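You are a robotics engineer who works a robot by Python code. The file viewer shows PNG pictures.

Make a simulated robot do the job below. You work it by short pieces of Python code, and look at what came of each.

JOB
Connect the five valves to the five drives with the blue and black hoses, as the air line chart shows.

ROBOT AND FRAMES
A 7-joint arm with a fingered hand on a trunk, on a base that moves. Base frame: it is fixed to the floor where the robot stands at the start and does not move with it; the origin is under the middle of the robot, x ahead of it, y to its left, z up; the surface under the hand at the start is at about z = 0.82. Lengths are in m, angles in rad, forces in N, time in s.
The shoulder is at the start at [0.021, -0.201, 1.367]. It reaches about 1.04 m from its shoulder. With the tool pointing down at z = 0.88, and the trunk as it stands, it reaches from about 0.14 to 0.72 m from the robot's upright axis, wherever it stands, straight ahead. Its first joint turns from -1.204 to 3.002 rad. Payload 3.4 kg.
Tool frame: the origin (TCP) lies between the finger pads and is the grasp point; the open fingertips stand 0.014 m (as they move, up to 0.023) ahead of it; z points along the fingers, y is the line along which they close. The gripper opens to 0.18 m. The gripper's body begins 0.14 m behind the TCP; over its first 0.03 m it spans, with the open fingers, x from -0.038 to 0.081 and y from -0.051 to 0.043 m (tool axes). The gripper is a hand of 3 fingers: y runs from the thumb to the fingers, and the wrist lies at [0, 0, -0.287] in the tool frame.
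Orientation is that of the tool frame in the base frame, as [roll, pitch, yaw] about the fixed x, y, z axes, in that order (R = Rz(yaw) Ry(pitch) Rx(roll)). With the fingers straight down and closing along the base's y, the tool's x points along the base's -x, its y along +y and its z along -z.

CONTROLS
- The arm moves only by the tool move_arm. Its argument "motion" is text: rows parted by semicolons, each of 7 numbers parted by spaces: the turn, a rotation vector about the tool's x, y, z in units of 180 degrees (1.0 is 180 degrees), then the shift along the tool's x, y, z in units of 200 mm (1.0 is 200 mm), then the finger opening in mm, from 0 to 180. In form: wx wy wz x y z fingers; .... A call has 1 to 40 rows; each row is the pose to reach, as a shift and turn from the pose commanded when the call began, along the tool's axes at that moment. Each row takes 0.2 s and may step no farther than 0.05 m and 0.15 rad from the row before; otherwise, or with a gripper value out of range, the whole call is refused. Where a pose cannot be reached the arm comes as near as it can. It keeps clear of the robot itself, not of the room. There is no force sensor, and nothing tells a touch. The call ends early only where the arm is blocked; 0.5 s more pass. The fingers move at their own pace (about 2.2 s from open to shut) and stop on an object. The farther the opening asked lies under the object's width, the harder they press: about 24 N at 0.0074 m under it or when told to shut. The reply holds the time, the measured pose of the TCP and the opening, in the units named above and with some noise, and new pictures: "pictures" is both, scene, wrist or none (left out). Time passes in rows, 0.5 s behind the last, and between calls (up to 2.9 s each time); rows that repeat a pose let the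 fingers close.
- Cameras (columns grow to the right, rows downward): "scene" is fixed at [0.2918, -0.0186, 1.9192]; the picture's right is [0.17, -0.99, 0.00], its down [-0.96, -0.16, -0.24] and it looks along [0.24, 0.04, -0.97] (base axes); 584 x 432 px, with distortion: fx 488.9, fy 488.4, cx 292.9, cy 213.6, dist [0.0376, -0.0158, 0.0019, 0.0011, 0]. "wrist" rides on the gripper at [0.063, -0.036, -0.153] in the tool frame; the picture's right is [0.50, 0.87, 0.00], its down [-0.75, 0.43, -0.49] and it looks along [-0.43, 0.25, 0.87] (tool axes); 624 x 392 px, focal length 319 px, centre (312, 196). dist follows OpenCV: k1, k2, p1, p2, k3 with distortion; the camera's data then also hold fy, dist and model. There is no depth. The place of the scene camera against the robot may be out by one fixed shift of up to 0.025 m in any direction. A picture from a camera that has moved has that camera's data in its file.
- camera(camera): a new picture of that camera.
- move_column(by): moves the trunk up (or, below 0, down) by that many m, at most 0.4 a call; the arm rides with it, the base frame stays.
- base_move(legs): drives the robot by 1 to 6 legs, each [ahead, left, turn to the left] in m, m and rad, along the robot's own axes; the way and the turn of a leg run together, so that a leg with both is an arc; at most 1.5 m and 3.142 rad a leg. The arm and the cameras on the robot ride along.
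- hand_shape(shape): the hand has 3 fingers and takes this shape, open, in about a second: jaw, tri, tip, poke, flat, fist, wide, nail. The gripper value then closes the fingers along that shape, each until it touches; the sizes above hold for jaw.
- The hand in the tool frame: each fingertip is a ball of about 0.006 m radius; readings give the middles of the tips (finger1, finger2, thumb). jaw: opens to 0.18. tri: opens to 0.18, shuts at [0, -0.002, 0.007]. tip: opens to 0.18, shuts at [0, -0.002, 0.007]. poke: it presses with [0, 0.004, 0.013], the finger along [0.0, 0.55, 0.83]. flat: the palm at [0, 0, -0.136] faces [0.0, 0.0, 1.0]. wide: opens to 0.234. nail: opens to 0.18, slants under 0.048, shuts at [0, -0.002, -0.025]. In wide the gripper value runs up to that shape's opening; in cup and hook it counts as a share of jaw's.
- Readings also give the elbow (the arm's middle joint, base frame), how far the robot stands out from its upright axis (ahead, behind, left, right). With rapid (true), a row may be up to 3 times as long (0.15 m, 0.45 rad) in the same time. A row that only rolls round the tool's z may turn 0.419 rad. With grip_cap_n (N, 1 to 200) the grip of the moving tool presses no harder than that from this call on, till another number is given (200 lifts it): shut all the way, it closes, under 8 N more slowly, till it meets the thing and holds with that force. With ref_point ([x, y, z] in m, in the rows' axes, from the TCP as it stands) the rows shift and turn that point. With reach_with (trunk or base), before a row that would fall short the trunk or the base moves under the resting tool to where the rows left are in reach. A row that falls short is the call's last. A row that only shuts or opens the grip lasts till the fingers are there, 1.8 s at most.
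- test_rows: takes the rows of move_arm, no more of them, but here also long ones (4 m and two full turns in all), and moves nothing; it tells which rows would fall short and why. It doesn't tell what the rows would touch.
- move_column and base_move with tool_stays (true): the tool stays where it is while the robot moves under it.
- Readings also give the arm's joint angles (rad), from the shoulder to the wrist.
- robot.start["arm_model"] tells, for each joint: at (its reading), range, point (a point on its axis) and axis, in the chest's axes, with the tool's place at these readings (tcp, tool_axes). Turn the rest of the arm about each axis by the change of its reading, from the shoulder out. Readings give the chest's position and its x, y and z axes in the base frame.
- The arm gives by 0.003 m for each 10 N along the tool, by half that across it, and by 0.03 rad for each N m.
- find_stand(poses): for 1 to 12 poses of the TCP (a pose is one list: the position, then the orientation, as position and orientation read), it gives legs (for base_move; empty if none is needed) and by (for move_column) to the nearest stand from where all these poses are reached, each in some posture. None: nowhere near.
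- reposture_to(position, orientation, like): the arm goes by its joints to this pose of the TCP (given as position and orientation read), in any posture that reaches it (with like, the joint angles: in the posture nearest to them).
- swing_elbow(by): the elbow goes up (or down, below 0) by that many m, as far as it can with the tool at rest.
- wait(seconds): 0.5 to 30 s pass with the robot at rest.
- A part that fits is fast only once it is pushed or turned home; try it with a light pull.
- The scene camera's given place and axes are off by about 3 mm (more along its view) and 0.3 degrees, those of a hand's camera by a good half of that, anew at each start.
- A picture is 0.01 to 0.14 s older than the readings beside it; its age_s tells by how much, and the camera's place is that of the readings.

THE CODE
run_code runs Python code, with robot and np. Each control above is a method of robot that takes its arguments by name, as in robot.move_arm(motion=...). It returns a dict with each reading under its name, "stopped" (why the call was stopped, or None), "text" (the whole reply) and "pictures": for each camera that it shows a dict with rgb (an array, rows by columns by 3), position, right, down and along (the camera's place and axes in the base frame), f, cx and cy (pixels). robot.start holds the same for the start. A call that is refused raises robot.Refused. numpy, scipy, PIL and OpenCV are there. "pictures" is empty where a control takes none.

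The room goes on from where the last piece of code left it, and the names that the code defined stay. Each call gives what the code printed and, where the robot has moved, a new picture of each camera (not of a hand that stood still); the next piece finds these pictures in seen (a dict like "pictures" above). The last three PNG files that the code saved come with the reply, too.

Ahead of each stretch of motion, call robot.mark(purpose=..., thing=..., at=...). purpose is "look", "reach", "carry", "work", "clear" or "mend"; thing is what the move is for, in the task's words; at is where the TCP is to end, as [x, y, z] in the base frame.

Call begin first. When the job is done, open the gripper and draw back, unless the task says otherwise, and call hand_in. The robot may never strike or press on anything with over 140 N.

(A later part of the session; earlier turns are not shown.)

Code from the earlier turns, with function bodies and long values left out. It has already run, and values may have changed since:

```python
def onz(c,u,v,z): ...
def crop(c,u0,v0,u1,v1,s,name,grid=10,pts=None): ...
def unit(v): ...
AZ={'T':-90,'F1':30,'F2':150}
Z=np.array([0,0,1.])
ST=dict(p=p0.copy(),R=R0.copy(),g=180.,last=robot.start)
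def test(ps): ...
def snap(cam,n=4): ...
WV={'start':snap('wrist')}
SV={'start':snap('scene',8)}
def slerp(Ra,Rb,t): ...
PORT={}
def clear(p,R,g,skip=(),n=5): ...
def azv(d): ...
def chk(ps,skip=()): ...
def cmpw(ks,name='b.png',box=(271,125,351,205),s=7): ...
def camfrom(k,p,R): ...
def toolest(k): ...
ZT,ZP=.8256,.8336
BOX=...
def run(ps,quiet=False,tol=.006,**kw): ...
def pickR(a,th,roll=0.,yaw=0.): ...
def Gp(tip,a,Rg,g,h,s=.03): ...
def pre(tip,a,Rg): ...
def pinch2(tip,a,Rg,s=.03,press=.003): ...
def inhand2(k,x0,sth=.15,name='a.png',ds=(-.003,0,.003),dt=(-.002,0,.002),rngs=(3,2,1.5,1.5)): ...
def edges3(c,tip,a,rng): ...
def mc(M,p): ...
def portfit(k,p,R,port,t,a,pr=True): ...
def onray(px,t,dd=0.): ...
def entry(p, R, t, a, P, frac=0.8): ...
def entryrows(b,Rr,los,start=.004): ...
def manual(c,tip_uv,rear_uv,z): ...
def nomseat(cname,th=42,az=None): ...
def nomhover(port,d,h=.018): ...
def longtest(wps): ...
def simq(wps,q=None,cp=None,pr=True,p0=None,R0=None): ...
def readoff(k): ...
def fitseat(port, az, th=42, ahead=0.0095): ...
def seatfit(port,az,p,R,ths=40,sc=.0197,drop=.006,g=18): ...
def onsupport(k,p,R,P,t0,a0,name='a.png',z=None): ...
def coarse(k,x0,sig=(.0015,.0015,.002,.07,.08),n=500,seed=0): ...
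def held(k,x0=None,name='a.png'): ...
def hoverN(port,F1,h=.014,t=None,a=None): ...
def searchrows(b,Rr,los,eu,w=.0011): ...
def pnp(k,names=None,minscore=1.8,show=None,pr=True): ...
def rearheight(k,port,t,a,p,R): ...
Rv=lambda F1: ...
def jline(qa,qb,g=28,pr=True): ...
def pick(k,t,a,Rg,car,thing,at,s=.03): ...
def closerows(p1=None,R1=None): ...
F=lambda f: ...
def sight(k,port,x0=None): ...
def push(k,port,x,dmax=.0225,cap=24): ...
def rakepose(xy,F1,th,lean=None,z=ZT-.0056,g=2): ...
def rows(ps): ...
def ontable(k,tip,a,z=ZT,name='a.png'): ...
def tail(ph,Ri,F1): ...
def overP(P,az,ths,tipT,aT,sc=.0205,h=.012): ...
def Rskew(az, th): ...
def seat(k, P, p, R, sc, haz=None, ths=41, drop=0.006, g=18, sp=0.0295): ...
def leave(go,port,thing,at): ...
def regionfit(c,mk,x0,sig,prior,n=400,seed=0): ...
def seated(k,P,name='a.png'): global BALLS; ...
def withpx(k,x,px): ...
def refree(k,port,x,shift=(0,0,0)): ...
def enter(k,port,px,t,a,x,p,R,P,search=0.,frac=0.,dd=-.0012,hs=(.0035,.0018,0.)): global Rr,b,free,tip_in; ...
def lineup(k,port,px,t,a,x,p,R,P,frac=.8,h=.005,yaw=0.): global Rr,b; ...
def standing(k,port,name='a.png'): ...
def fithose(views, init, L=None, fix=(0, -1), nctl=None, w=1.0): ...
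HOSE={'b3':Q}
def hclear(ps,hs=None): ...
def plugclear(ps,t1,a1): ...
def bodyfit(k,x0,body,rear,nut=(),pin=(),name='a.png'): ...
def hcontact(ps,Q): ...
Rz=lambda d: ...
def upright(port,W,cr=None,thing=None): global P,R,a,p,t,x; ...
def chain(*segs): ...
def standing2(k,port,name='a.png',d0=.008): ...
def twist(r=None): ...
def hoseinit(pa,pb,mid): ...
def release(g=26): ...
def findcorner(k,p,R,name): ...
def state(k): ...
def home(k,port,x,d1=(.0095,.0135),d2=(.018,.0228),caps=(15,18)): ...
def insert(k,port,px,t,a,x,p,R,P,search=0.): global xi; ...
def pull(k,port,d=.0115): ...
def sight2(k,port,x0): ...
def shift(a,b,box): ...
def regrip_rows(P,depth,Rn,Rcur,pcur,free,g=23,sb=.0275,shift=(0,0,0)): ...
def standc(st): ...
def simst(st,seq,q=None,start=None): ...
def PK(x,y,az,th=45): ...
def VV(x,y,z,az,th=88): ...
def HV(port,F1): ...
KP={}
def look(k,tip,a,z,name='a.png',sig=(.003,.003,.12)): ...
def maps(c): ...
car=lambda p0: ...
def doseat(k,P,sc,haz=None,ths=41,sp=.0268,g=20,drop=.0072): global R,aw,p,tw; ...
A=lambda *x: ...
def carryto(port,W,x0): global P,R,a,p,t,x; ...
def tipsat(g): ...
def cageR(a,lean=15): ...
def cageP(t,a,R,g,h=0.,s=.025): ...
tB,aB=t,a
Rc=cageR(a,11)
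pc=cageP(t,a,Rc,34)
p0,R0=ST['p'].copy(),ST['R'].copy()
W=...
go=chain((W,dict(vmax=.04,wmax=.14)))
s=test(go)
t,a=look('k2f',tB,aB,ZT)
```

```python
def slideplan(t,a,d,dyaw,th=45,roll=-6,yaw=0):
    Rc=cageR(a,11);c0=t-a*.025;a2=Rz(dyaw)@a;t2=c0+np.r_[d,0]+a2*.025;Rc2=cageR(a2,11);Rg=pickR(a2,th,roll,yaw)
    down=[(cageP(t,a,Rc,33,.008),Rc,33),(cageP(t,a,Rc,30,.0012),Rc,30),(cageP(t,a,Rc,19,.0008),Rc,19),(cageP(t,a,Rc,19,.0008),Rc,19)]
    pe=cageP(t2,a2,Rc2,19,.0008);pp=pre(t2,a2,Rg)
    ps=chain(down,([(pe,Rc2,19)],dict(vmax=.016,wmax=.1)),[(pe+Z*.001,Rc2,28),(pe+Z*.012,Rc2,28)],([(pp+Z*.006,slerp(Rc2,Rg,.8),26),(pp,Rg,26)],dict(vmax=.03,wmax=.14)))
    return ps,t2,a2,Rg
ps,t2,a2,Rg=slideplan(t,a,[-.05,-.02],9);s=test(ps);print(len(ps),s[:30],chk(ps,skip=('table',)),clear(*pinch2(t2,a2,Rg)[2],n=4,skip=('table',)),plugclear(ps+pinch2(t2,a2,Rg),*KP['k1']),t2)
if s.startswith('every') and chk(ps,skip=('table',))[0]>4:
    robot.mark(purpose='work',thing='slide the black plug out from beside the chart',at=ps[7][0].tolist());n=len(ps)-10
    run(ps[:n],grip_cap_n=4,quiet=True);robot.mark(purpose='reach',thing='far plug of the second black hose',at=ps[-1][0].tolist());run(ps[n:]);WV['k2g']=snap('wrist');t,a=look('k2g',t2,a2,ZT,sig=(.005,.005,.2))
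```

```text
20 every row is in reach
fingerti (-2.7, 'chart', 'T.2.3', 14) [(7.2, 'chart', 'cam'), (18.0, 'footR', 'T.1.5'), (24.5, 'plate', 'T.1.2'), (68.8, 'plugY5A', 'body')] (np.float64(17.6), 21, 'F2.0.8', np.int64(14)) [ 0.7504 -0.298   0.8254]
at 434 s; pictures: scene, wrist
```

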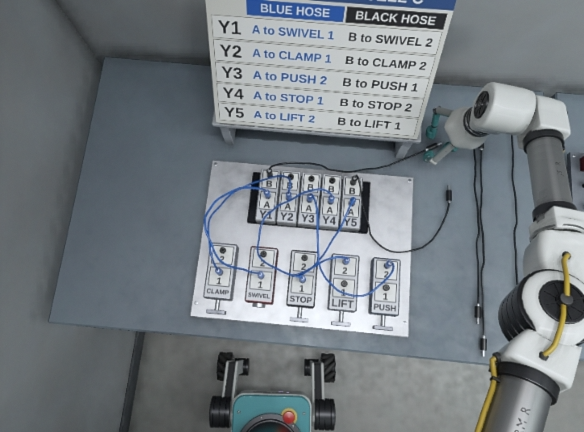

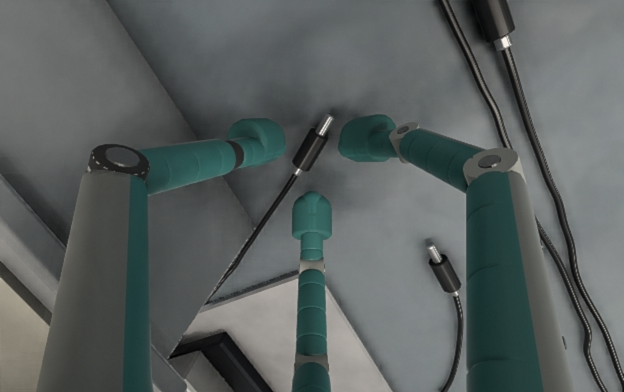

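```python
def slideplan(t,a,d,dyaw,th=45,roll=-6,yaw=0):
    Rc=cageR(a,11);c0=t-a*.025;a2=Rz(dyaw)@a;t2=c0+np.r_[d,0]+a2*.025;Rc2=cageR(a2,11);Rg=pickR(a2,th,roll,yaw)
    down=[(cageP(t,a,Rc,33,.008),Rc,33),(cageP(t,a,Rc,30,.0012),Rc,30),(cageP(t,a,Rc,19,.0008),Rc,19),(cageP(t,a,Rc,19,.0008),Rc,19)]
    pe=cageP(t2,a2,Rc2,19,.0008);pp=pre(t2,a2,Rg);ps=chain(down,([(pe,Rc2,19)],dict(vmax=.016,wmax=.1)));n=len(ps)
    ps=chain(ps,[(pe+Z*.001,Rc2,28),(pe+Z*.014,Rc2,28)],([(pp+[-.014,-.012,.008],slerp(Rc2,Rg,.4),26),(pp+[-.005,-.004,.005],slerp(Rc2,Rg,.85),26),(pp,Rg,26)],dict(vmax=.03,wmax=.14)))
    return ps,n,t2,a2,Rg
ps,n,t2,a2,Rg=slideplan(t,a,[-.055,-.02],9);s=test(ps);print(len(ps),s[:30],chk(ps,skip=('table',)),clear(*pinch2(t2,a2,Rg)[2],n=4,skip=('table',)),plugclear(ps+pinch2(t2,a2,Rg),*KP['k1']),t2)
if s.startswith('every') and chk(ps,skip=('table',))[0]>4:
    robot.mark(purpose='work',thing='slide the black plug out from beside the chart',at=ps[n-1][0].tolist())
    run(ps[:n],grip_cap_n=4,quiet=True);robot.mark(purpose='reach',thing='far plug of the second black hose',at=ps[-1][0].tolist());run(ps[n:]);WV['k2g']=snap('wrist');t,a=look('k2g',t2,a2,ZT,sig=(.005,.005,.2))
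```

```text
21 every row is in reach
fingerti (11.3, 'chart', 'T.2.2', 15) [(11.4, 'chart', 'cam'), (20.3, 'plate', 'T.1.2'), (22.5, 'footR', 'T.1.5'), (67.9, 'plugY5A', 'body')] (np.float64(17.0), 22, 'F2.0.7', np.int64(14)) [ 0.7454 -0.298   0.8254]
t 439.8 pos [ 0.718  -0.2703  0.8546] err mm [0.2 1.3 1.2] rot [ 3.2 -3.1  1.1] w 0.0259 q [ 1.48  0.69 -2.    1.4  -2.43  1.22 -0.01] 
tips [[16.8, 8.3, 7.0], [-17.1, 9.2, 6.9], [0.0, -19.0, 6.3]] chest z 1.3184
region score 23.3 [ 3.3 -2.8] 7.5
edges [[3, 37, 2]] rms 0.59
plug [ 0.7505 -0.2977  0.8256] -37.5 edge step mm [-0.6  0.5]
at 440 s; pictures: scene, wrist, a.png
```

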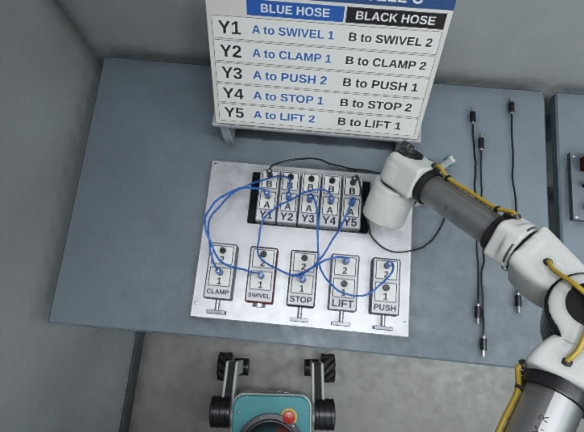

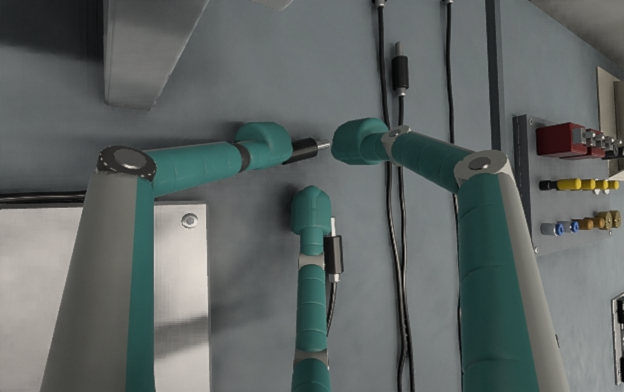

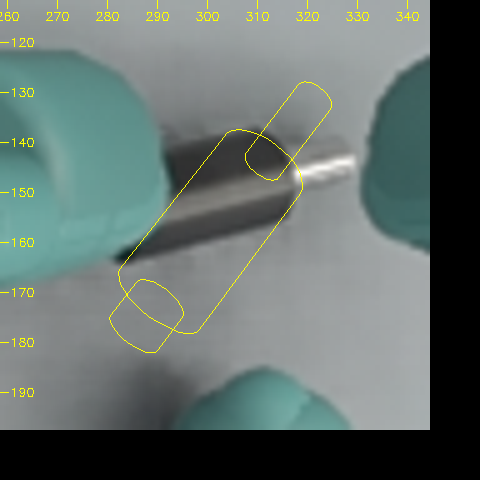

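```python
WV['k2h']=snap('wrist',6); SV['k2h']=robot.camera(camera='scene')['pictures']['scene']
from PIL import Image
Image.fromarray(WV['k2h']['rgb']).resize((1248,784),Image.LANCZOS).save('w.png')
Image.fromarray(SV['k2h']['rgb']).resize((1168,864),Image.LANCZOS).save('s.png')
```

```text
at 440 s; pictures: w.png, s.png
```

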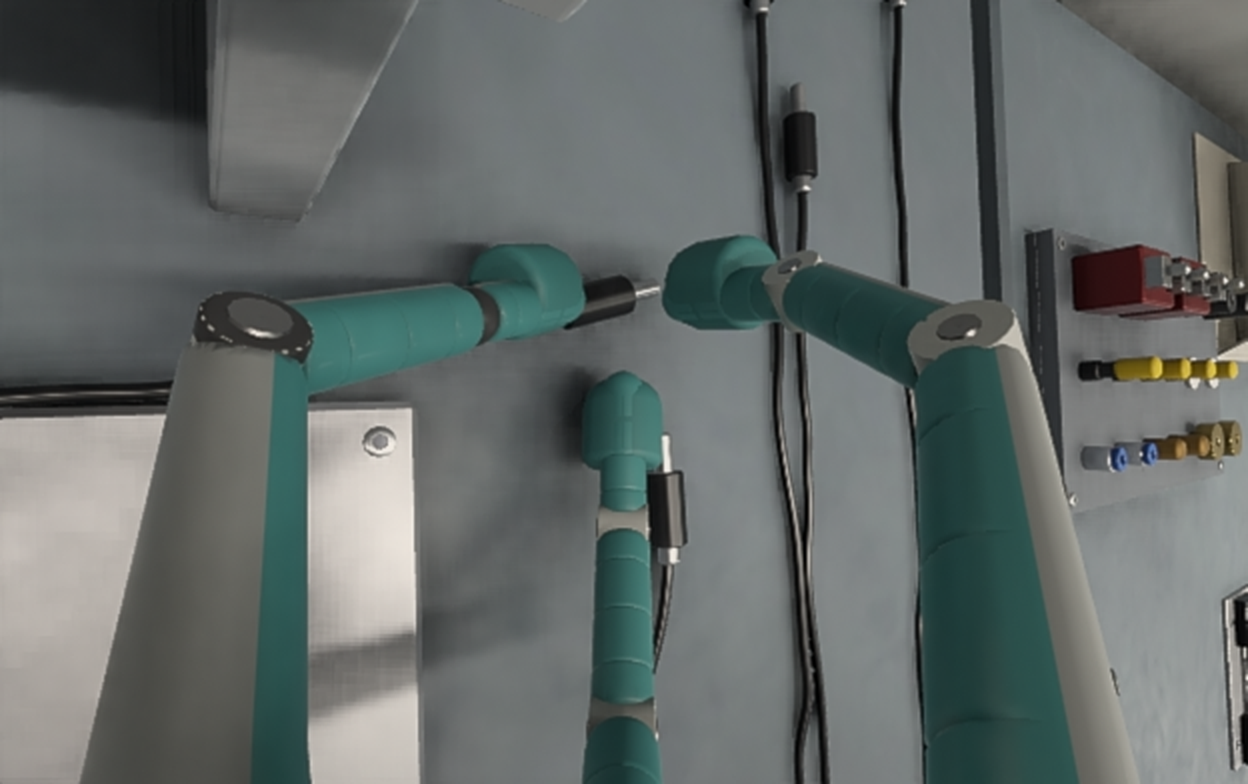

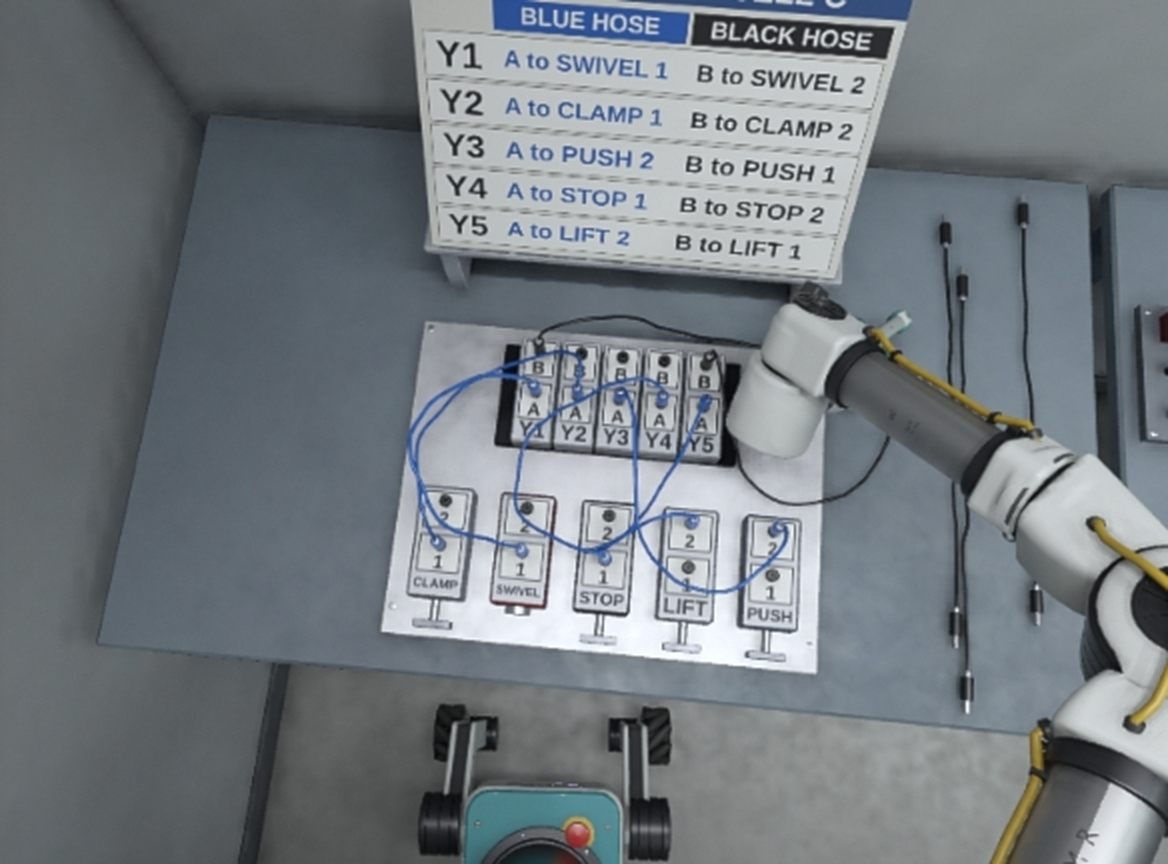

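```python
k='k2h';o=readoff(k)*[0,0,.7];c=camfrom(k,WV[k]['cmd'][0]+o,toolest(k)[1])
tp=onz(c,329.5,144.5,ZT);rp=onz(c,290,152.5,ZT);a0=unit(tp-rp);print(tp,rp,np.degrees(np.arctan2(a0[1],a0[0])))
crop(WV[k],270,125,345,175,12,'b.png')
t,a=look(k,tp-o,a0,ZT)
t1,a1=look(k,*KP['k1'],ZT,name='c.png')
print(KP['k1'],BOX)
print(ST['p'],ST['R'])
```

```text
[ 0.7425 -0.3047  0.8256] [ 0.733  -0.2747  0.8256] -72.47155171052157
region score 31.7 [-0.4  1.2] 4.7
edges [[16, 46, 0]] rms 0.37
plug [ 0.7437 -0.3023  0.8256] -69.0 edge step mm [0.1 0.6]
region score 50.8 [-2.5  2. ] 8.2
edges [[25, 66, 15]] rms 0.48
plug [ 0.6947 -0.3071  0.8256] 5.8 edge step mm [0.3 0.4]
(array([ 0.6969, -0.3137,  0.8256]), array([ 0.998 , -0.0624,  0.    ])) {'table': (0.26, 1.0, -0.6, 0.55, 0.7, 0.82), 'plate': (np.float64(0.32546956695841867), np.float64(0.6854695669584187), np.float64(-0.2719752948043249), np.float64(0.19236412942943687), 0.8, 0.828), 'vbase': (np.float64(0.5346533217500514), np.float64(0.6546533217500514), np.float64(-0.17480558268744403), np.float64(0.09519441731255598), 0.8, 0.84), 'valves': (np.float64(0.5386533217500514), np.float64(0.6576533217500514), np.float64(-0.15380558268744401), np.float64(0.074194417312556), 0.8, 0.87), 'footR': (0.731, 0.9, -0.252, -0.232, 0.8, 0.95), 'footL': (0.731, 0.9, 0.15, 0.168, 0.8, 0.95), 'wall': (-1, 2, 0.5, 0.6, 0, 2), 'CLAMP': (np.float64(0.36380377735576674), np.float64(0.48230377735576674), np.float64(0.10642129810313114), np.float64(0.16442129810313114), 0.8, 0.862), 'CLAMProd': (np.float64(0.3318037773557667), np.float64(0.36380377735576674), np.float64(0.11542129810313113), np.float64(0.15542129810313113), 0.8, 0.853), 'SWIVEL': (np.float64(0.36380377735576674), np.float64(0.48230377735576674), np.float64(0.0188265368612217), np.float64(0.0768265368612217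), 0.8, 0.862), 'SWIVELrod': (np.float64(0.3318037773557667), np.float64(0.36380377735576674), np.float64(0.0278265368612217), np.float64(0.0678265368612217), 0.8, 0.853), 'STOP': (np.float64(0.36380377735576674), np.float64(0.48230377735576674), np.float64(-0.06876822438068775), np.float64(-0.010768224380687742), 0.8, 0.862), 'STOProd': (np.float64(0.3318037773557667), np.float64(0.36380377735576674), np.float64(-0.05976822438068774), np.float64(-0.019768224380687743), 0.8, 0.853), 'LIFT': (np.float64(0.3638037773557667), np.float64(0.4823037773557667), np.float64(-0.15636298562259718), np.float64(-0.09836298562259718), 0.8, 0.862), 'LIFTrod': (np.float64(0.3318037773557667), np.float64(0.3638037773557667), np.float64(-0.14736298562259717), np.float64(-0.10736298562259718), 0.8, 0.853), 'PUSH': (np.float64(0.3638037773557667), np.float64(0.4823037773557667), np.float64(-0.24395774686450664), np.float64(-0.18595774686450664), 0.8, 0.862), 'PUSHrod': (np.float64(0.3318037773557667), np.float64(0.3638037773557667), np.float64(-0.23495774686450663), np.float64(-0.19495774686450665), 0.8, 0.853), 'fY1A': (np.float64(0.588786001720934), np.float64(0.600786001720934), np.float64(0.04572931176900519), np.float64(0.057729311769005184), 0.8, np.float64(0.8784329066720706)), 'fY1B': (np.float64(0.6365206417791687), np.float64(0.6485206417791687), np.float64(0.04572931176900519), np.float64(0.057729311769005184), 0.8, np.float64(0.8784329066720706)), 'fY2A': (np.float64(0.5887860017209339), np.float64(0.6007860017209339), np.float64(-3.813545921941934e-05), np.float64(0.011961864540780581), 0.8, np.float64(0.8784329066720706)), 'fY2B': (np.float64(0.6365206417791687), np.float64(0.6485206417791687), np.float64(-3.813545921941067e-05), np.float64(0.01196186454078059), 0.8, np.float64(0.8784329066720706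)), 'fY3A': (np.float64(0.588786001720934), np.float64(0.600786001720934), np.float64(-0.04580558268744402), np.float64(-0.033805582687444026), 0.8, np.float64(0.8784329066720706)), 'fY3B': (np.float64(0.6365206417791688), np.float64(0.6485206417791688), np.float64(-0.045805582687444016), np.float64(-0.03380558268744402), 0.8, np.float64(0.8784329066720706)), 'fY4A': (np.float64(0.588786001720934), np.float64(0.600786001720934), np.float64(-0.09157302991566864), np.float64(-0.07957302991566863), 0.8, np.float64(0.8784329066720706)), 'fY4B': (np.float64(0.6365206417791687), np.float64(0.6485206417791687), np.float64(-0.09157302991566862), np.float64(-0.07957302991566861), 0.8, np.float64(0.8784329066720706)), 'fY5A': (np.float64(0.588786001720934), np.float64(0.600786001720934), np.float64(-0.13734047714389325), np.float64(-0.12534047714389324), 0.8, np.float64(0.8784329066720706)), 'fY5B': (np.float64(0.6365206417791688), np.float64(0.6485206417791688), np.float64(-0.13734047714389322), np.float64(-0.1253404771438932), 0.8, np.float64(0.8784329066720706)), 'fCLAMP1': (np.float64(0.41380377735576673), np.float64(0.42580377735576674), np.float64(0.12942129810313113), np.float64(0.14142129810313114), 0.8, np.float64(0.8704263897975402)), 'fCLAMP2': (np.float64(0.4607929013186221), np.float64(0.4727929013186221), np.float64(0.12942129810313113), np.float64(0.14142129810313114), 0.8, np.float64(0.8704263897975402)), 'fSWIVEL1': (np.float64(0.41380377735576673), np.float64(0.42580377735576674), np.float64(0.0418265368612217), np.float64(0.0538265368612217), 0.8, np.float64(0.8704263897975402)), 'fSWIVEL2': (np.float64(0.4607929013186221), np.float64(0.4727929013186221), np.float64(0.0418265368612217), np.float64(0.0538265368612217), 0.8, np.float64(0.8704263897975402)), 'fSTOP1':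 (np.float64(0.41380377735576673), np.float64(0.42580377735576674), np.float64(-0.04576822438068774), np.float64(-0.033768224380687745), 0.8, np.float64(0.8704263897975402)), 'fSTOP2': (np.float64(0.4607929013186221), np.float64(0.4727929013186221), np.float64(-0.04576822438068774), np.float64(-0.033768224380687745), 0.8, np.float64(0.8704263897975402)), 'fLIFT1': (np.float64(0.4138037773557667), np.float64(0.4258037773557667), np.float64(-0.13336298562259719), np.float64(-0.12136298562259717), 0.8, np.float64(0.8704263897975402)), 'fLIFT2': (np.float64(0.4607929013186221), np.float64(0.4727929013186221), np.float64(-0.13336298562259719), np.float64(-0.12136298562259717), 0.8, np.float64(0.8704263897975402)), 'fPUSH1': (np.float64(0.4138037773557667), np.float64(0.4258037773557667), np.float64(-0.22095774686450664), np.float64(-0.20895774686450663), 0.8, np.float64(0.8704263897975402)), 'fPUSH2': (np.float64(0.46079290131862205), np.float64(0.47279290131862206), np.float64(-0.22095774686450664), np.float64(-0.20895774686450663), 0.8, np.float64(0.8704263897975402))}
[ 0.7178 -0.2716  0.8534] [[ 0.738  -0.3941  0.5477]
 [-0.1342 -0.8812 -0.4533]
 [ 0.6613  0.2611 -0.7032]]
at 440 s; pictures: b.png, a.png, c.png
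```

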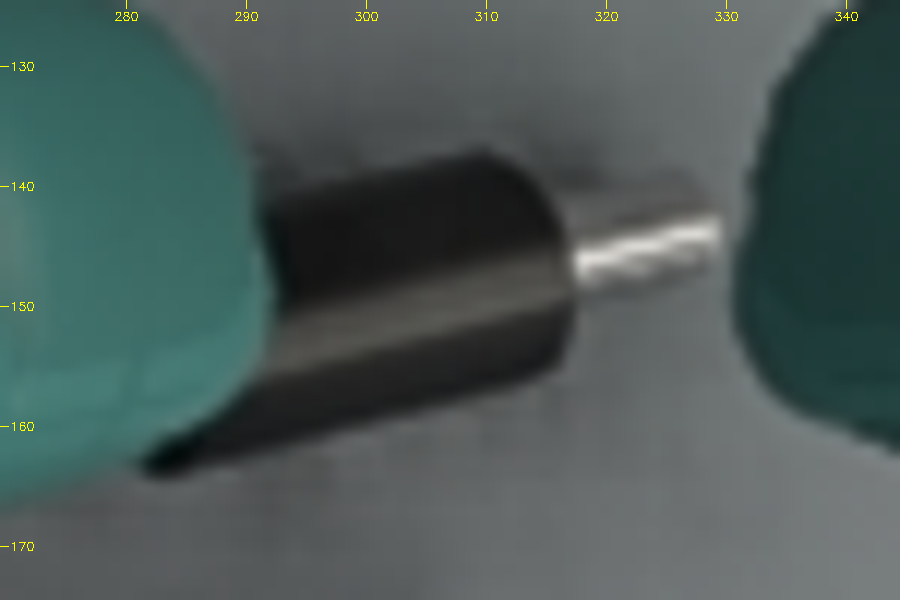

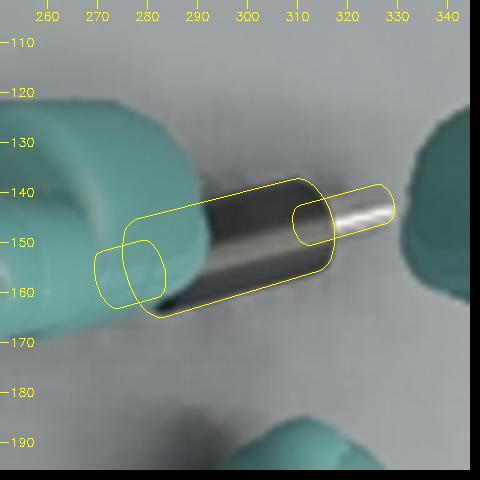

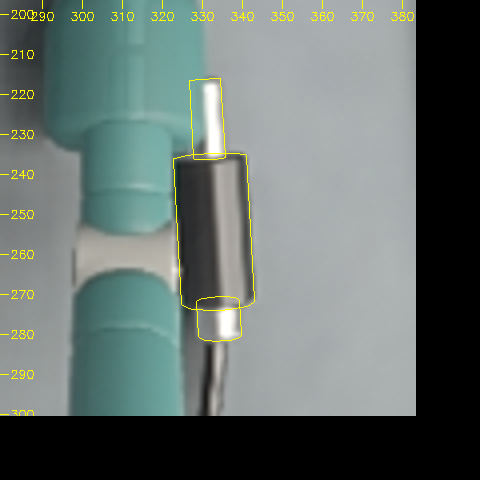

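```python
KP['k1']=(t1,a1);KP['k2f']=(t,a)
for th in(40,45,50):
  for roll in(-12,-6,0,6):
    for yaw in(-5,5,15,22):
        Rg=pickR(a,th,roll,yaw);pn=[(pre(t,a,Rg),Rg,26)]+[(p,Rg,g) for p,_,g in pinch2(t,a,Rg,s=.029)]
        print(th,roll,yaw,[ (m[0],m[1],m[2]) for m in [chk(pn,skip=('table',))]],plugclear(pn,t1,a1)[::2])
```

```text
40 -12 -5 [(-26.6, 'chart', 'cam')] (np.float64(28.0), 'F2.0.2')
40 -12 5 [(-10.6, 'chart', 'cam')] (np.float64(24.7), 'F2.0.3')
40 -12 15 [(5.3, 'chart', 'cam')] (np.float64(20.2), 'F2.0.5')
40 -12 22 [(12.3, 'footR', 'T.1.2')] (np.float64(16.3), 'F2.1.0')
40 -6 -5 [(-28.9, 'chart', 'cam')] (np.float64(27.9), 'F2.0.2')
40 -6 5 [(-25.8, 'chart', 'cam')] (np.float64(24.7), 'F2.0.3')
40 -6 15 [(-8.9, 'chart', 'cam')] (np.float64(20.4), 'F2.0.5')
40 -6 22 [(2.9, 'chart', 'cam')] (np.float64(16.7), 'F2.0.7')
40 0 -5 [(-26.7, 'chart', 'body')] (np.float64(27.9), 'F2.0.0')
40 0 5 [(-28.2, 'chart', 'cam')] (np.float64(25.0), 'F2.0.3')
40 0 15 [(-23.4, 'chart', 'cam')] (np.float64(20.9), 'F2.0.5')
40 0 22 [(-10.8, 'chart', 'cam')] (np.float64(17.6), 'F2.0.7')
40 6 -5 [(-38.6, 'chart', 'body')] (np.float64(28.2), 'F2.0.0')
40 6 5 [(-16.5, 'chart', 'body')] (np.float64(25.9), 'F2.0.2')
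40 6 15 [(-28.3, 'chart', 'cam')] (np.float64(22.4), 'F2.0.5')
40 6 22 [(-24.7, 'chart', 'cam')] (np.float64(19.3), 'F2.0.5')
45 -12 -5 [(-23.2, 'chart', 'cam')] (np.float64(27.8), 'F2.0.2')
45 -12 5 [(-9.1, 'chart', 'cam')] (np.float64(24.5), 'F2.0.3')
45 -12 15 [(4.9, 'chart', 'cam')] (np.float64(19.9), 'F2.0.5')
45 -12 22 [(12.8, 'footR', 'T.1.2')] (np.float64(15.9), 'F2.1.0')
45 -6 -5 [(-27.5, 'chart', 'cam')] (np.float64(27.8), 'F2.0.2')
45 -6 5 [(-25.0, 'chart', 'cam')] (np.float64(24.6), 'F2.0.3')
45 -6 15 [(-9.8, 'chart', 'cam')] (np.float64(20.2), 'F2.0.5')
45 -6 22 [(0.8, 'chart', 'cam')] (np.float64(16.7), 'F2.0.7')
45 0 -5 [(-29.1, 'chart', 'body')] (np.float64(27.9), 'F2.0.2')
45 0 5 [(-28.1, 'chart', 'cam')] (np.float64(25.0), 'F2.0.3')
45 0 15 [(-25.0, 'chart', 'cam')] (np.float64(20.9), 'F2.0.5')
45 0 22 [(-13.4, 'chart', 'cam')] (np.float64(17.8), 'F2.0.7')
45 6 -5 [(-42.7, 'chart', 'body')] (np.float64(28.2), 'F2.0.0')
45 6 5 [(-21.8, 'chart', 'body')] (np.float64(26.0), 'F2.0.2')
45 6 15 [(-27.8, 'chart', 'cam')] (np.float64(22.7), 'F2.0.3')
45 6 22 [(-28.0, 'chart', 'cam')] (np.float64(19.7), 'F2.0.5')
50 -12 -5 [(-20.7, 'chart', 'cam')] (np.float64(27.7), 'F2.0.2')
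50 -12 5 [(-8.7, 'chart', 'cam')] (np.float64(24.2), 'F2.0.3')
50 -12 15 [(3.4, 'chart', 'cam')] (np.float64(19.6), 'F2.0.5')
50 -12 22 [(11.7, 'chart', 'cam')] (np.float64(15.7), 'F2.1.0')
50 -6 -5 [(-29.3, 'chart', 'cam')] (np.float64(27.7), 'F2.0.2')
50 -6 5 [(-25.0, 'chart', 'cam')] (np.float64(24.4), 'F2.0.3')
50 -6 15 [(-11.7, 'chart', 'cam')] (np.float64(20.1), 'F2.0.5')
50 -6 22 [(-2.3, 'chart', 'cam')] (np.float64(16.6), 'F2.0.7')
50 0 -5 [(-27.9, 'chart', 'body')] (np.float64(27.8), 'F2.0.2')
50 0 5 [(-28.9, 'chart', 'cam')] (np.float64(24.9), 'F2.0.3')
50 0 15 [(-27.4, 'chart', 'cam')] (np.float64(21.0), 'F2.0.5')
50 0 22 [(-17.0, 'chart', 'cam')] (np.float64(17.9), 'F2.0.5')
50 6 -5 [(-40.9, 'chart', 'body')] (np.float64(28.2), 'F2.0.0')
50 6 5 [(-24.3, 'chart', 'body')] (np.float64(26.0), 'F2.0.2')
50 6 15 [(-29.1, 'chart', 'cam')] (np.float64(22.9), 'F2.0.3')
50 6 22 [(-30.0, 'chart', 'cam')] (np.float64(20.1), 'F2.0.5')
at 440 s; pictures: none, as the robot has not moved
```

```python
print(AZ)
for k in WV:
    if k.startswith('g'):
        p,R=WV[k]['cmd'];B=tipsat(14)@R.T;d=B[2]-B[1];z=R[:,2]
        tp=WV[k]['tips']
        print(k,np.round(p,3),'roll',np.degrees(np.arcsin(d[2]/np.linalg.norm(d))).round(1),'th',np.degrees(np.arcsin(-z[2])).round(1),'az',np.degrees(np.arctan2(d[1],d[0])).round(1)-90,'tips z',np.round(tp[:,2],4))
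print(list(WV.keys()))
```

```text
{'T': -90, 'F1': 30, 'F2': 150}
g1 [ 0.352 -0.281  0.838] roll 45.2 th 35.0 az 51.30000000000001 tips z [0.0057 0.0077 0.007 ]
g1c [ 0.352 -0.281  0.836] roll 41.6 th 40.0 az 54.599999999999994 tips z [0.0063 0.0059 0.0032]
g1d [ 0.35  -0.282  0.837] roll 41.6 th 40.0 az 54.599999999999994 tips z [0.0058 0.0074 0.0059]
g1e [ 0.35  -0.281  0.834] roll 41.6 th 40.0 az 54.599999999999994 tips z [0.0051 0.0064 0.0042]
g2 [ 0.685 -0.261  0.832] roll 0.0 th 35.0 az 32.900000000000006 tips z [0.0049 0.0062 0.0062]
g5 [0.413 0.252 0.833] roll 2.5 th 42.9 az -175.7 tips z [0.0052 0.0057 0.0062]
g5f [0.59  0.271 0.833] roll 0.0 th 47.0 az 68.1 tips z [0.0049 0.007  0.0062]
g4 [0.332 0.273 0.833] roll 0.0 th 41.0 az -174.9 tips z [0.0051 0.0073 0.0067]
g4f [0.65  0.324 0.833] roll -1.0 th 48.0 az 77.9 tips z [0.0052 0.006  0.0055]
g3 [0.338 0.324 0.833] roll 0.0 th 41.0 az -178.7 tips z [0.0051 0.0056 0.005 ]
g3f [0.644 0.283 0.833] roll -2.0 th 45.0 az 28.799999999999997 tips z [0.0047 0.0067 0.0054]
gb2 [0.37  0.381 0.832] roll -5.0 th 45.8 az -180.3 tips z [0.0051 0.0073 0.0046]
gb2f [0.738 0.374 0.833] roll 0.0 th 44.0 az 25.400000000000006 tips z [0.0055 0.0071 0.0059]
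gb2g [0.575 0.078 0.883] roll 0.0 th 45.0 az -114.7 tips z [0.0051 0.0056 0.0062]
gb1 [0.413 0.419 0.834] roll 0.0 th 47.0 az -175.4 tips z [0.0051 0.0057 0.0055]
gb1f [0.618 0.398 0.833] roll 0.0 th 45.0 az 42.80000000000001 tips z [0.0045 0.006  0.006 ]
gk2 [ 0.378 -0.325  0.833] roll 0.0 th 45.0 az -182.6 tips z [0.0055 0.0067 0.0053]
['start', 'mid', 'pre1', 'g1', 'g1c', 'g1d', 'g1e', 'l1', 'd1', 'h1', 'pre2', 'g2', 'l2', 'l2b', 'c2', 'h2', 'i2', 'b1', 'pre3', 'l3', 's3', 's3b', 's3c', 's3d', 'd3', 'h3', 'i3', 'i3b', 'i3c', 'i3d', 'i3e', 'i3f', 'r3', 'r3b', 'L0', 'p5', 'g5', 'a5', 's5', 'c5', 'h5', 'i5', 'i5b', 'h5b', 'h5c', 'i5c', 'i5d', 'i5e', 'p5f', 'g5f', 'a5f', 's5f', 'c5f', 'h5f', 'h5g', 'h5h', 'h5i', 'i5f', 'i5g', 'i5h', 'r5', 'p4', 'g4', 'a4', 's4', 'h4', 'h4b', 'i4', 'j4', 'k4', 'k4b', 'k4c', 'p4f', 'g4f', 'l4f', 'a4f', 's4f', 'h4f', 'h4g', 'i4f', 'j4f', 'k4f', 'p3', 'g3', 'a3', 'h3n', 'h3o', 'i3n', 'h3p', 'i3p', 'j3n', 'j3o', 'k3n', 'p3f', 'g3f', 'a3f', 's3f', 'h3f', 'h3g', 'j3f', 'k3f', 'r3f', 'j3g', 'r3g', 'l', 'b2', 'gb2', 'ab2', 'sb2', 'h', 'ic1', 'jc1', 'kc1', 'b2f', 'gb2f', 'ab2f', 'sb2f', 'm', 'b2g', 'gb2g', 'ab2g', 'sb2g', 'c', 'iy2', 'jy2', 'ky2', 'm2', 'm3', 'm4', 'm5', 'gb1', 'ab1', 'sb1', 'is1', 'j1s1', 'js1', 'ks1', 'b1f', 'gb1f', 'ab1f', 'sb1f', 's2', 'i', 'j1y1', 'jy1', 'ky1', 'bm', 'k2', 'gk2', 'ak2', 'sk2', 'iy1b', 'j1y1b', 'jy1b', 'ky1b', 'k2f', 'k2g', 'k2h']
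at 440 s; pictures: none, as the robot has not moved
```

```python
for th in(30,35,45,55,60,65,70,75,80):
  row=[]
  for yaw in(0,8,15,22,28,35):
        Rg=pickR(a,th,-6,yaw);pn=[(p,Rg,g) for p,_,g in pinch2(t,a,Rg,s=.028)]
        m=chk(pn,skip=('table',));row.append('%6.1f %-6s %-5s'%m[:3])
  print(th,' | '.join(row))
print(clear(ST['p'],ST['R'],26))
```

```text
30  -26.8 chart  cam   |  -23.9 chart  cam   |   -8.5 chart  cam   |    7.6 chart  cam   |    9.7 plate  T.1.8 |    5.0 plate  T.1.5
35  -29.8 chart  cam   |  -22.3 chart  cam   |   -9.2 chart  cam   |    3.9 chart  cam   |   14.3 plate  T.1.7 |    9.1 plate  T.1.5
45  -29.8 chart  cam   |  -20.7 chart  cam   |  -10.0 chart  cam   |    0.6 chart  cam   |    9.5 chart  cam   |   16.4 plate  T.1.3
55  -27.5 chart  cam   |  -22.9 chart  cam   |  -14.9 chart  cam   |   -6.7 chart  cam   |    0.2 chart  cam   |    8.3 chart  cam  
60  -14.1 chart  cam   |  -17.3 chart  cam   |  -18.2 chart  cam   |  -11.9 chart  cam   |   -6.0 chart  cam   |    1.0 chart  cam  
65  -16.1 chart  T.2.7 |   -8.0 chart  T.2.7 |   -7.2 chart  cam   |   -9.0 chart  cam   |   -8.1 chart  cam   |   -4.4 chart  cam  
70   -9.0 chart  T.2.8 |   -8.1 chart  T.2.7 |   -4.1 chart  T.2.5 |    0.2 chart  T.2.5 |   -0.5 chart  cam   |   -2.0 chart  cam  
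75    2.4 chart  T.2.7 |    1.5 chart  T.2.5 |    1.1 chart  T.2.5 |    1.7 chart  T.2.5 |    4.1 chart  T.2.5 |    5.4 chart  cam  
80   12.9 chart  T.2.5 |   10.9 chart  T.2.5 |    8.7 chart  T.2.3 |    8.2 chart  T.2.3 |    9.2 chart  T.2.3 |   11.2 chart  T.2.3
[(16.6, 'table', 'F2.0.3'), (23.8, 'footR', 'T.1.2'), (26.4, 'chart', 'cam'), (27.5, 'plate', 'T.0.8'), (69.7, 'plugY5A', 'body')]
at 440 s; pictures: none, as the robot has not moved
```

```python
Rg=pickR(a,40,-5,24);pn=pinch2(t,a,Rg,s=.0285)
pn=[(Gp(t,a,Rg,27,.012,.0285)-a*.002,slerp(ST['R'],Rg,.5),27),(Gp(t,a,Rg,27,.006,.0285),Rg,27),(Gp(t,a,Rg,26,.001,.0285),Rg,26)]+pn[2:]
print(test(pn)[:80],chk(pn,skip=('table',)),plugclear(pn[:3],t,a),plugclear(pn,t1,a1),np.round(pn[0][0]-ST['p'],4))
s_=test(pn)
if s_.startswith('every'):
    robot.mark(purpose='reach',thing='free plug of the black hose from Y1 B',at=pn[-1][0].tolist())
    r=run(pn,grip_cap_n=4);WV['gk2f']=snap('wrist',3);print(r['width'],WV['gk2f']['tips']);cmpw(['gk2f','gk2'])
```

```text
every row is in reach
fingertips at the last pose, as now bent (base frame): [[0 (3.9, 'chart', 'cam', 4) (np.float64(3.4), 2, 'F2.0.0', np.int64(22)) (np.float64(14.7), 2, 'F2.0.7', np.int64(0)) [ 0.0148 -0.0037 -0.0045]
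t 441.7 pos [ 0.7342 -0.2736  0.8348] err mm [2.  2.1 3. ] rot [ 5.1 -7.  -0.7] w 0.0161 q [ 1.42  0.62 -2.01  1.3  -2.52  1.23  0.04] 
tips [[6.4, 3.8, 5.0], [-8.7, 7.4, 5.4], [-0.7, -12.7, 6.0]] chest z 1.3186
0.0161 [[ 0.0064  0.0038  0.005 ]
 [-0.0087  0.0074  0.0054]
 [-0.0007 -0.0127  0.006 ]]
at 442 s; pictures: scene, wrist, b.png
```

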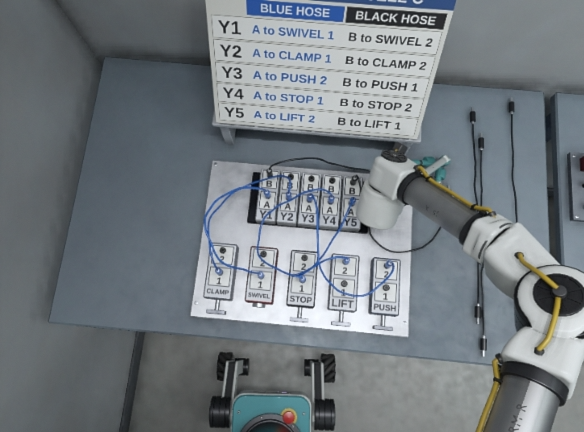

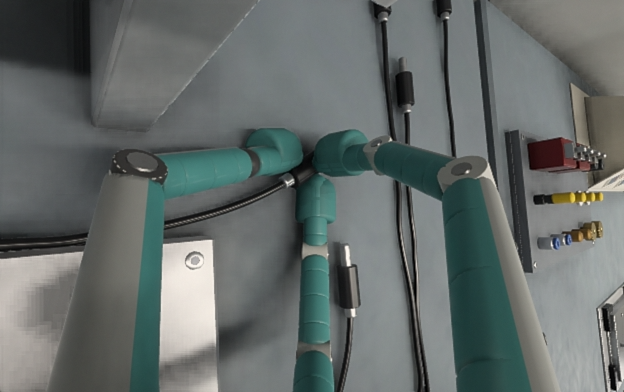

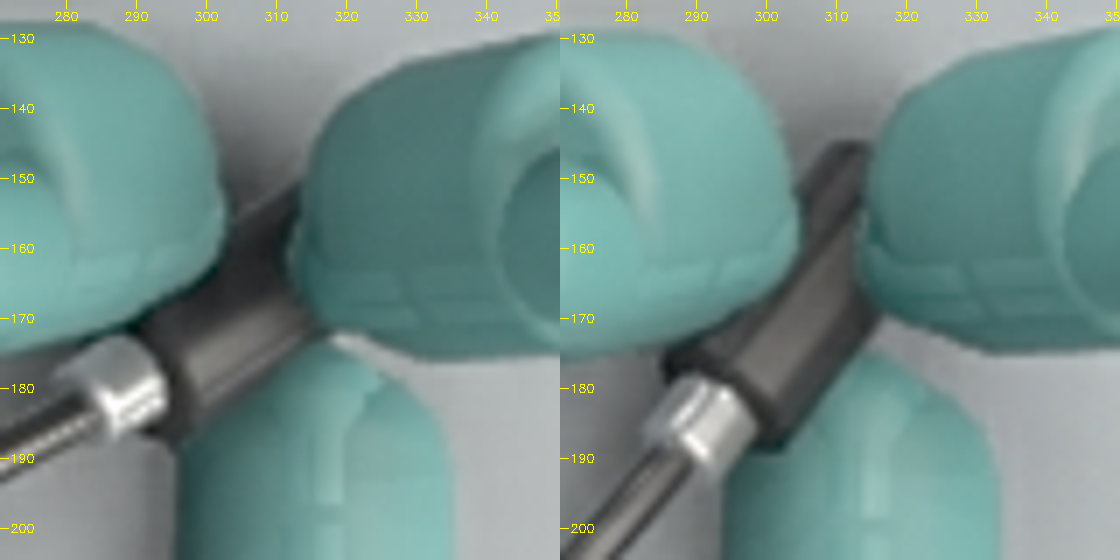

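```python
x1=np.r_[-.0045,-.003,.0087,0,np.radians(40)]
for yw in(-.3,.3):
    x1[3]=yw;t_,a_,x_=inhand2('gk2f',x1,sth=.08,name='a%d.png'%(yw>0),ds=(-.0015,.0015),dt=(0,));print(np.round(x_,4))
print(HOSE.keys())
```

```text
score 19.3 edges [[4, 16, 17]] rms 0.91
centre [-5.2 -3.2  8.8] tip [13.4 -1.1 28.2] a [0.6886 0.0777 0.721 ] theta 41.4 ball dist [12.8, 11.0, 10.8] s [21.2, 31.0, 26.6] pinch above axis 2.5
[-0.0052 -0.0032  0.0088 -0.2883  0.7222]
score 35.1 edges [[0, 27, 29]] rms 0.86
centre [-7.9 -2.1 14.2] tip [ 3.6 11.3 34.6] a [0.4276 0.4976 0.7547] theta 39.4 ball dist [17.9, 12.8, 12.7] s [24.9, 29.2, 35.3] pinch above axis 7.4
[-0.0079 -0.0021  0.0142  0.2225  0.6871]
dict_keys(['b3', 'b2', 'b1', 'b4', 'b5'])
at 442 s; pictures: a0.png, a1.png
```

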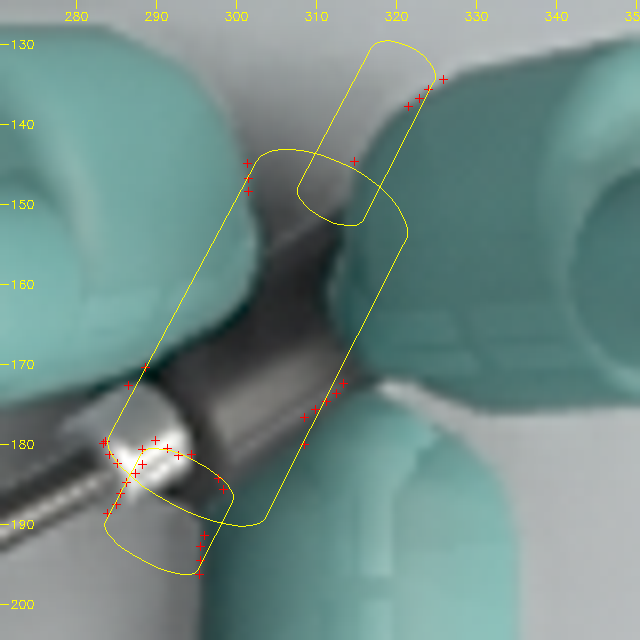

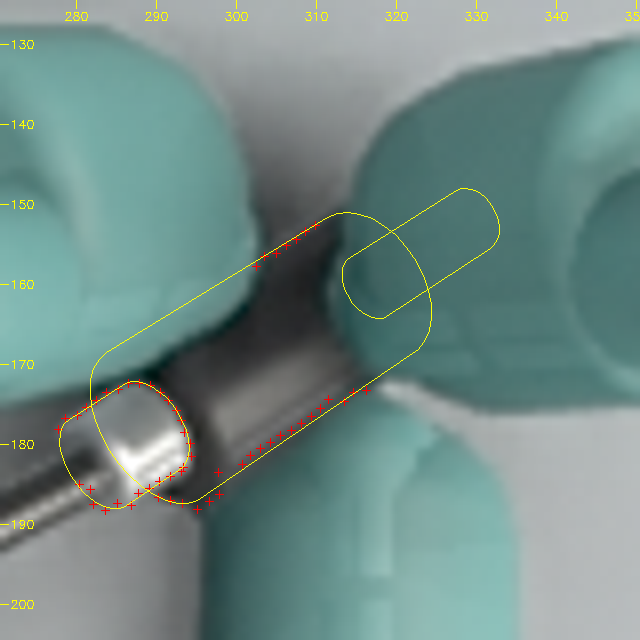

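```python
k='gk2f';pe,Re=toolest(k);w=WV[k];print(pe,w['tool'][0],w['cmd'][0],readoff(k))
t2,a2=look(k,t,Rz(8)@a,ZT)
o=readoff(k)*[0,0,.7];p_=w['cmd'][0]+o
tp=p_+w['tips']@Re.T;l=np.cross(Z,a2)
print(np.round(tp,4));print(np.round([[(t2+o-q)@a2*1e3,(q-t2-o)@l*1e3,(q-t2-o)[2]*1e3] for q in tp],1))
for kk in('gk2','gb1','gb1f'):
    w=WV[kk];print(kk,readoff(kk),w['tips'])
```

```text
[ 0.7331 -0.2741  0.8338] [ 0.7342 -0.2736  0.8348] [ 0.7322 -0.2757  0.8318] [0.0013 0.0025 0.0029]
region score 21.5 [-0.1  9. ] 10.1
edges [[0, 19, 16]] rms 0.64
plug [ 0.7481 -0.2907  0.8256] -50.0 edge step mm [ 0.6 -0.1]
[[ 0.7381 -0.282   0.8364]
 [ 0.7263 -0.284   0.8265]
 [ 0.7404 -0.2677  0.8258]]
[[ 13.1  -2.1  10.8]
 [ 19.1 -12.4   0.9]
 [ 22.5   8.9   0.2]]
gk2 [ 0.002  -0.0003  0.0029] [[ 0.0073  0.0046  0.0055]
 [-0.0101  0.0073  0.0067]
 [-0.0002 -0.0116  0.0053]]
gb1 [-0.0006 -0.0013  0.0025] [[ 0.0079  0.0051  0.0051]
 [-0.0099  0.0067  0.0057]
 [ 0.0004 -0.0118  0.0055]]
gb1f [-0.0019  0.0012  0.003 ] [[ 0.0068  0.0041  0.0045]
 [-0.0098  0.0066  0.006 ]
 [ 0.     -0.0105  0.006 ]]
at 442 s; pictures: a.png
```

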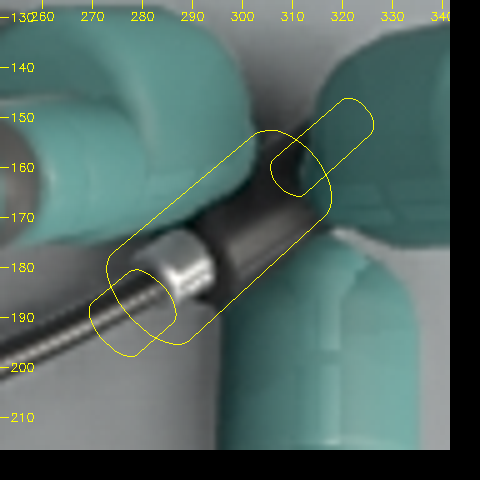

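```python
p0=ST['p'].copy();R0=ST['R'].copy()
for azS in(120,135,150,165):
    pS,RS=fitseat('SWIVEL2',azS,41);print(azS,np.round(pS,4),clear(pS-Z*.007,RS,20,n=2),[(h[0],float(h[1]),h[3]) for h in hclear([(pS-Z*.007,RS,20)])])
pS,RS=fitseat('SWIVEL2',135,41)
H_=lambda az,th=42:pickR(azv(az),th)
W=[(p0+[-.022,.002,.04],H_(-47),11),(np.array([.655,-.245,.935]),H_(-60),11),(np.array([.59,-.19,.995]),H_(-88),11),(np.array([.525,-.11,1.025]),H_(-128),11),(np.array([.475,-.02,1.02]),H_(-172),11),(np.array([.462,.055,.975]),H_(-210),11),(pS+Z*.03,RS,11)]
ps=chain([(p0+Z*h,R0,11) for h in(.004,.013)],(W,dict(vmax=.035,wmax=.12)));print(len(ps),test(ps)[:300],chk(ps[2:]),hclear(ps))
print([round(float(np.linalg.norm(p-PORT['Y1B']-Z*.03)),3) for p,R,g in ps])
```

```text
120 [0.4674 0.0717 0.886 ] [(0.4, 'SWIVEL', 'T.0.0'), (3.4, 'fSWIVEL2', 'T.0.0')] [('b3', -0.5, 'F1.0.0'), ('b2', 39.1, 'F2.2.0'), ('b1', 35.8, 'F1.0.7'), ('b4', -0.7, 'T.2.5'), ('b5', 3.0, 'T.1.8')]
135 [0.4695 0.0733 0.886 ] [(0.4, 'SWIVEL', 'T.0.0'), (4.8, 'fSWIVEL2', 'T.0.0')] [('b3', -0.4, 'F1.0.0'), ('b2', 19.9, 'F2.2.3'), ('b1', 35.2, 'F1.0.7'), ('b4', -3.6, 'T.2.5'), ('b5', 15.4, 'T.2.0')]
150 [0.4711 0.0755 0.886 ] [(0.4, 'SWIVEL', 'T.0.0'), (4.2, 'fSWIVEL2', 'F2.0.0')] [('b3', -3.9, 'F2.1.0'), ('b2', 4.9, 'F2.2.7'), ('b1', 19.4, 'F2.2.2'), ('b4', 0.7, 'T.2.5'), ('b5', 35.7, 'T.1.0')]
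165 [0.4721 0.0779 0.886 ] [(0.4, 'SWIVEL', 'T.0.0'), (3.0, 'fSWIVEL2', 'F2.0.0')] [('b3', -3.9, 'F2.0.7'), ('b2', -1.6, 'body'), ('b1', 0.7, 'F2.2.5'), ('b4', 21.9, 'T.2.5'), ('b5', 49.6, 'T.1.0')]
32 every row is in reach
fingertips at the last pose, as now bent (base frame): [[0.465, 0.08, 0.919], [0.476, 0.083, 0.91], [0.463, 0.066, 0.908]] (19.4, 'chart', 'cam', 0) [('b3', np.float64(20.1), 31, 'T.0.0', [0.438, 0.067, 0.891]), ('b2', np.float64(32.0), 31, 'F2.2.2', [0.599, 0.048, 0.938]), ('b1', np.float64(35.5), 30, 'F1.0.0', [0.416, 0.083, 0.925]), ('b4', np.float64(1.6), 31, 'T.2.2', [0.497, -0.026, 0.945]), ('b5', np.float64(28.2), 0, 'body', [0.582, -0.085, 0.938])]
[0.391, 0.39, 0.384, 0.372, 0.357, 0.345, 0.333, 0.322, 0.313, 0.306, 0.298, 0.289, 0.282, 0.275, 0.269, 0.264, 0.258, 0.251, 0.245, 0.24, 0.235, 0.232, 0.228, 0.221, 0.213, 0.206, 0.2, 0.195, 0.189, 0.178, 0.172, 0.17]
at 442 s; pictures: scene, wrist
```

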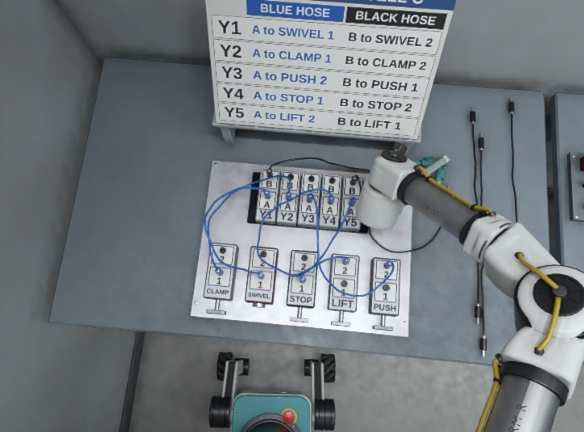

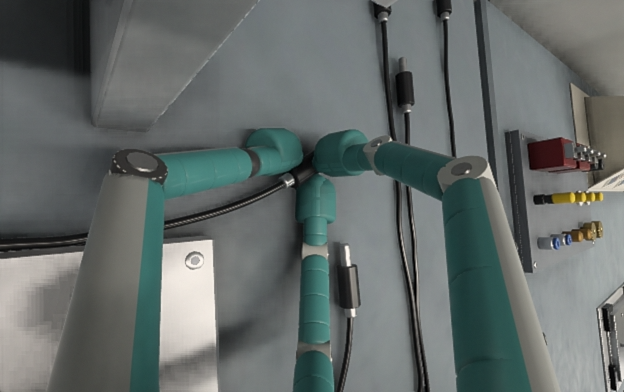

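```python
W=[(p0+[-.022,.002,.04],H_(-47),11),(np.array([.658,-.243,.95]),H_(-60),11),(np.array([.60,-.188,1.025]),H_(-88),11),(np.array([.53,-.11,1.055]),H_(-128),11),(np.array([.475,-.02,1.04]),H_(-172),11),(np.array([.46,.055,.985]),H_(-210),11),(pS+Z*.025,RS,11)]
ps=chain([(p0+Z*h,R0,11) for h in(.004,.013)],(W,dict(vmax=.035,wmax=.12)));s_=test(ps);c_=chk(ps[2:]);print(len(ps),s_[:30],c_)
if s_.startswith('every') and c_[0]>5:
    robot.mark(purpose='carry',thing='black plug to SWIVEL 2',at=ps[-1][0].tolist())
    r=run(ps);WV['ak2f']=snap('wrist');x1=np.r_[-.0054,-.0033,.0083,.15,.7]
    tipT,aT,xh=inhand2('ak2f',x1,sth=.08,name='a.png');p,R,obs=pnp('ak2f',minscore=1.5);cmpw(['gk2f','ak2f'],s=6);print(xh,p-ST['p'])
```

```text
32 every row is in reach
fingerti (19.5, 'chart', 'cam', 0)
t 448.6 pos [0.4716 0.0731 0.9123] err mm [ 2.1 -0.2  1.3] rot [2.9 2.5 0.8] w 0.0145 q [ 1.45  0.54 -2.12  1.2  -0.5   1.18  2.14] 
tips [[7.0, 3.7, 5.3], [-9.3, 6.9, 6.2], [-0.3, -14.1, 6.9]] chest z 1.3212
score 47.6 edges [[0, 33, 27]] rms 0.54
centre [-6.2 -3.6 11.4] tip [ 8.   8.7 30.8] a [0.5268 0.4548 0.7181] theta 43.6 ball dist [15.2, 12.1, 11.9] s [21.1, 27.6, 31.9] pinch above axis 4.3
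rings [] res None vs cmd [ 1.9 -0.5  1.3] [2.5 1.5 0.1]
[-0.0062 -0.0036  0.0114  0.1315  0.7608] [ 0.0019 -0.0005  0.0013]
at 449 s; pictures: scene, wrist, a.png, b.png
```

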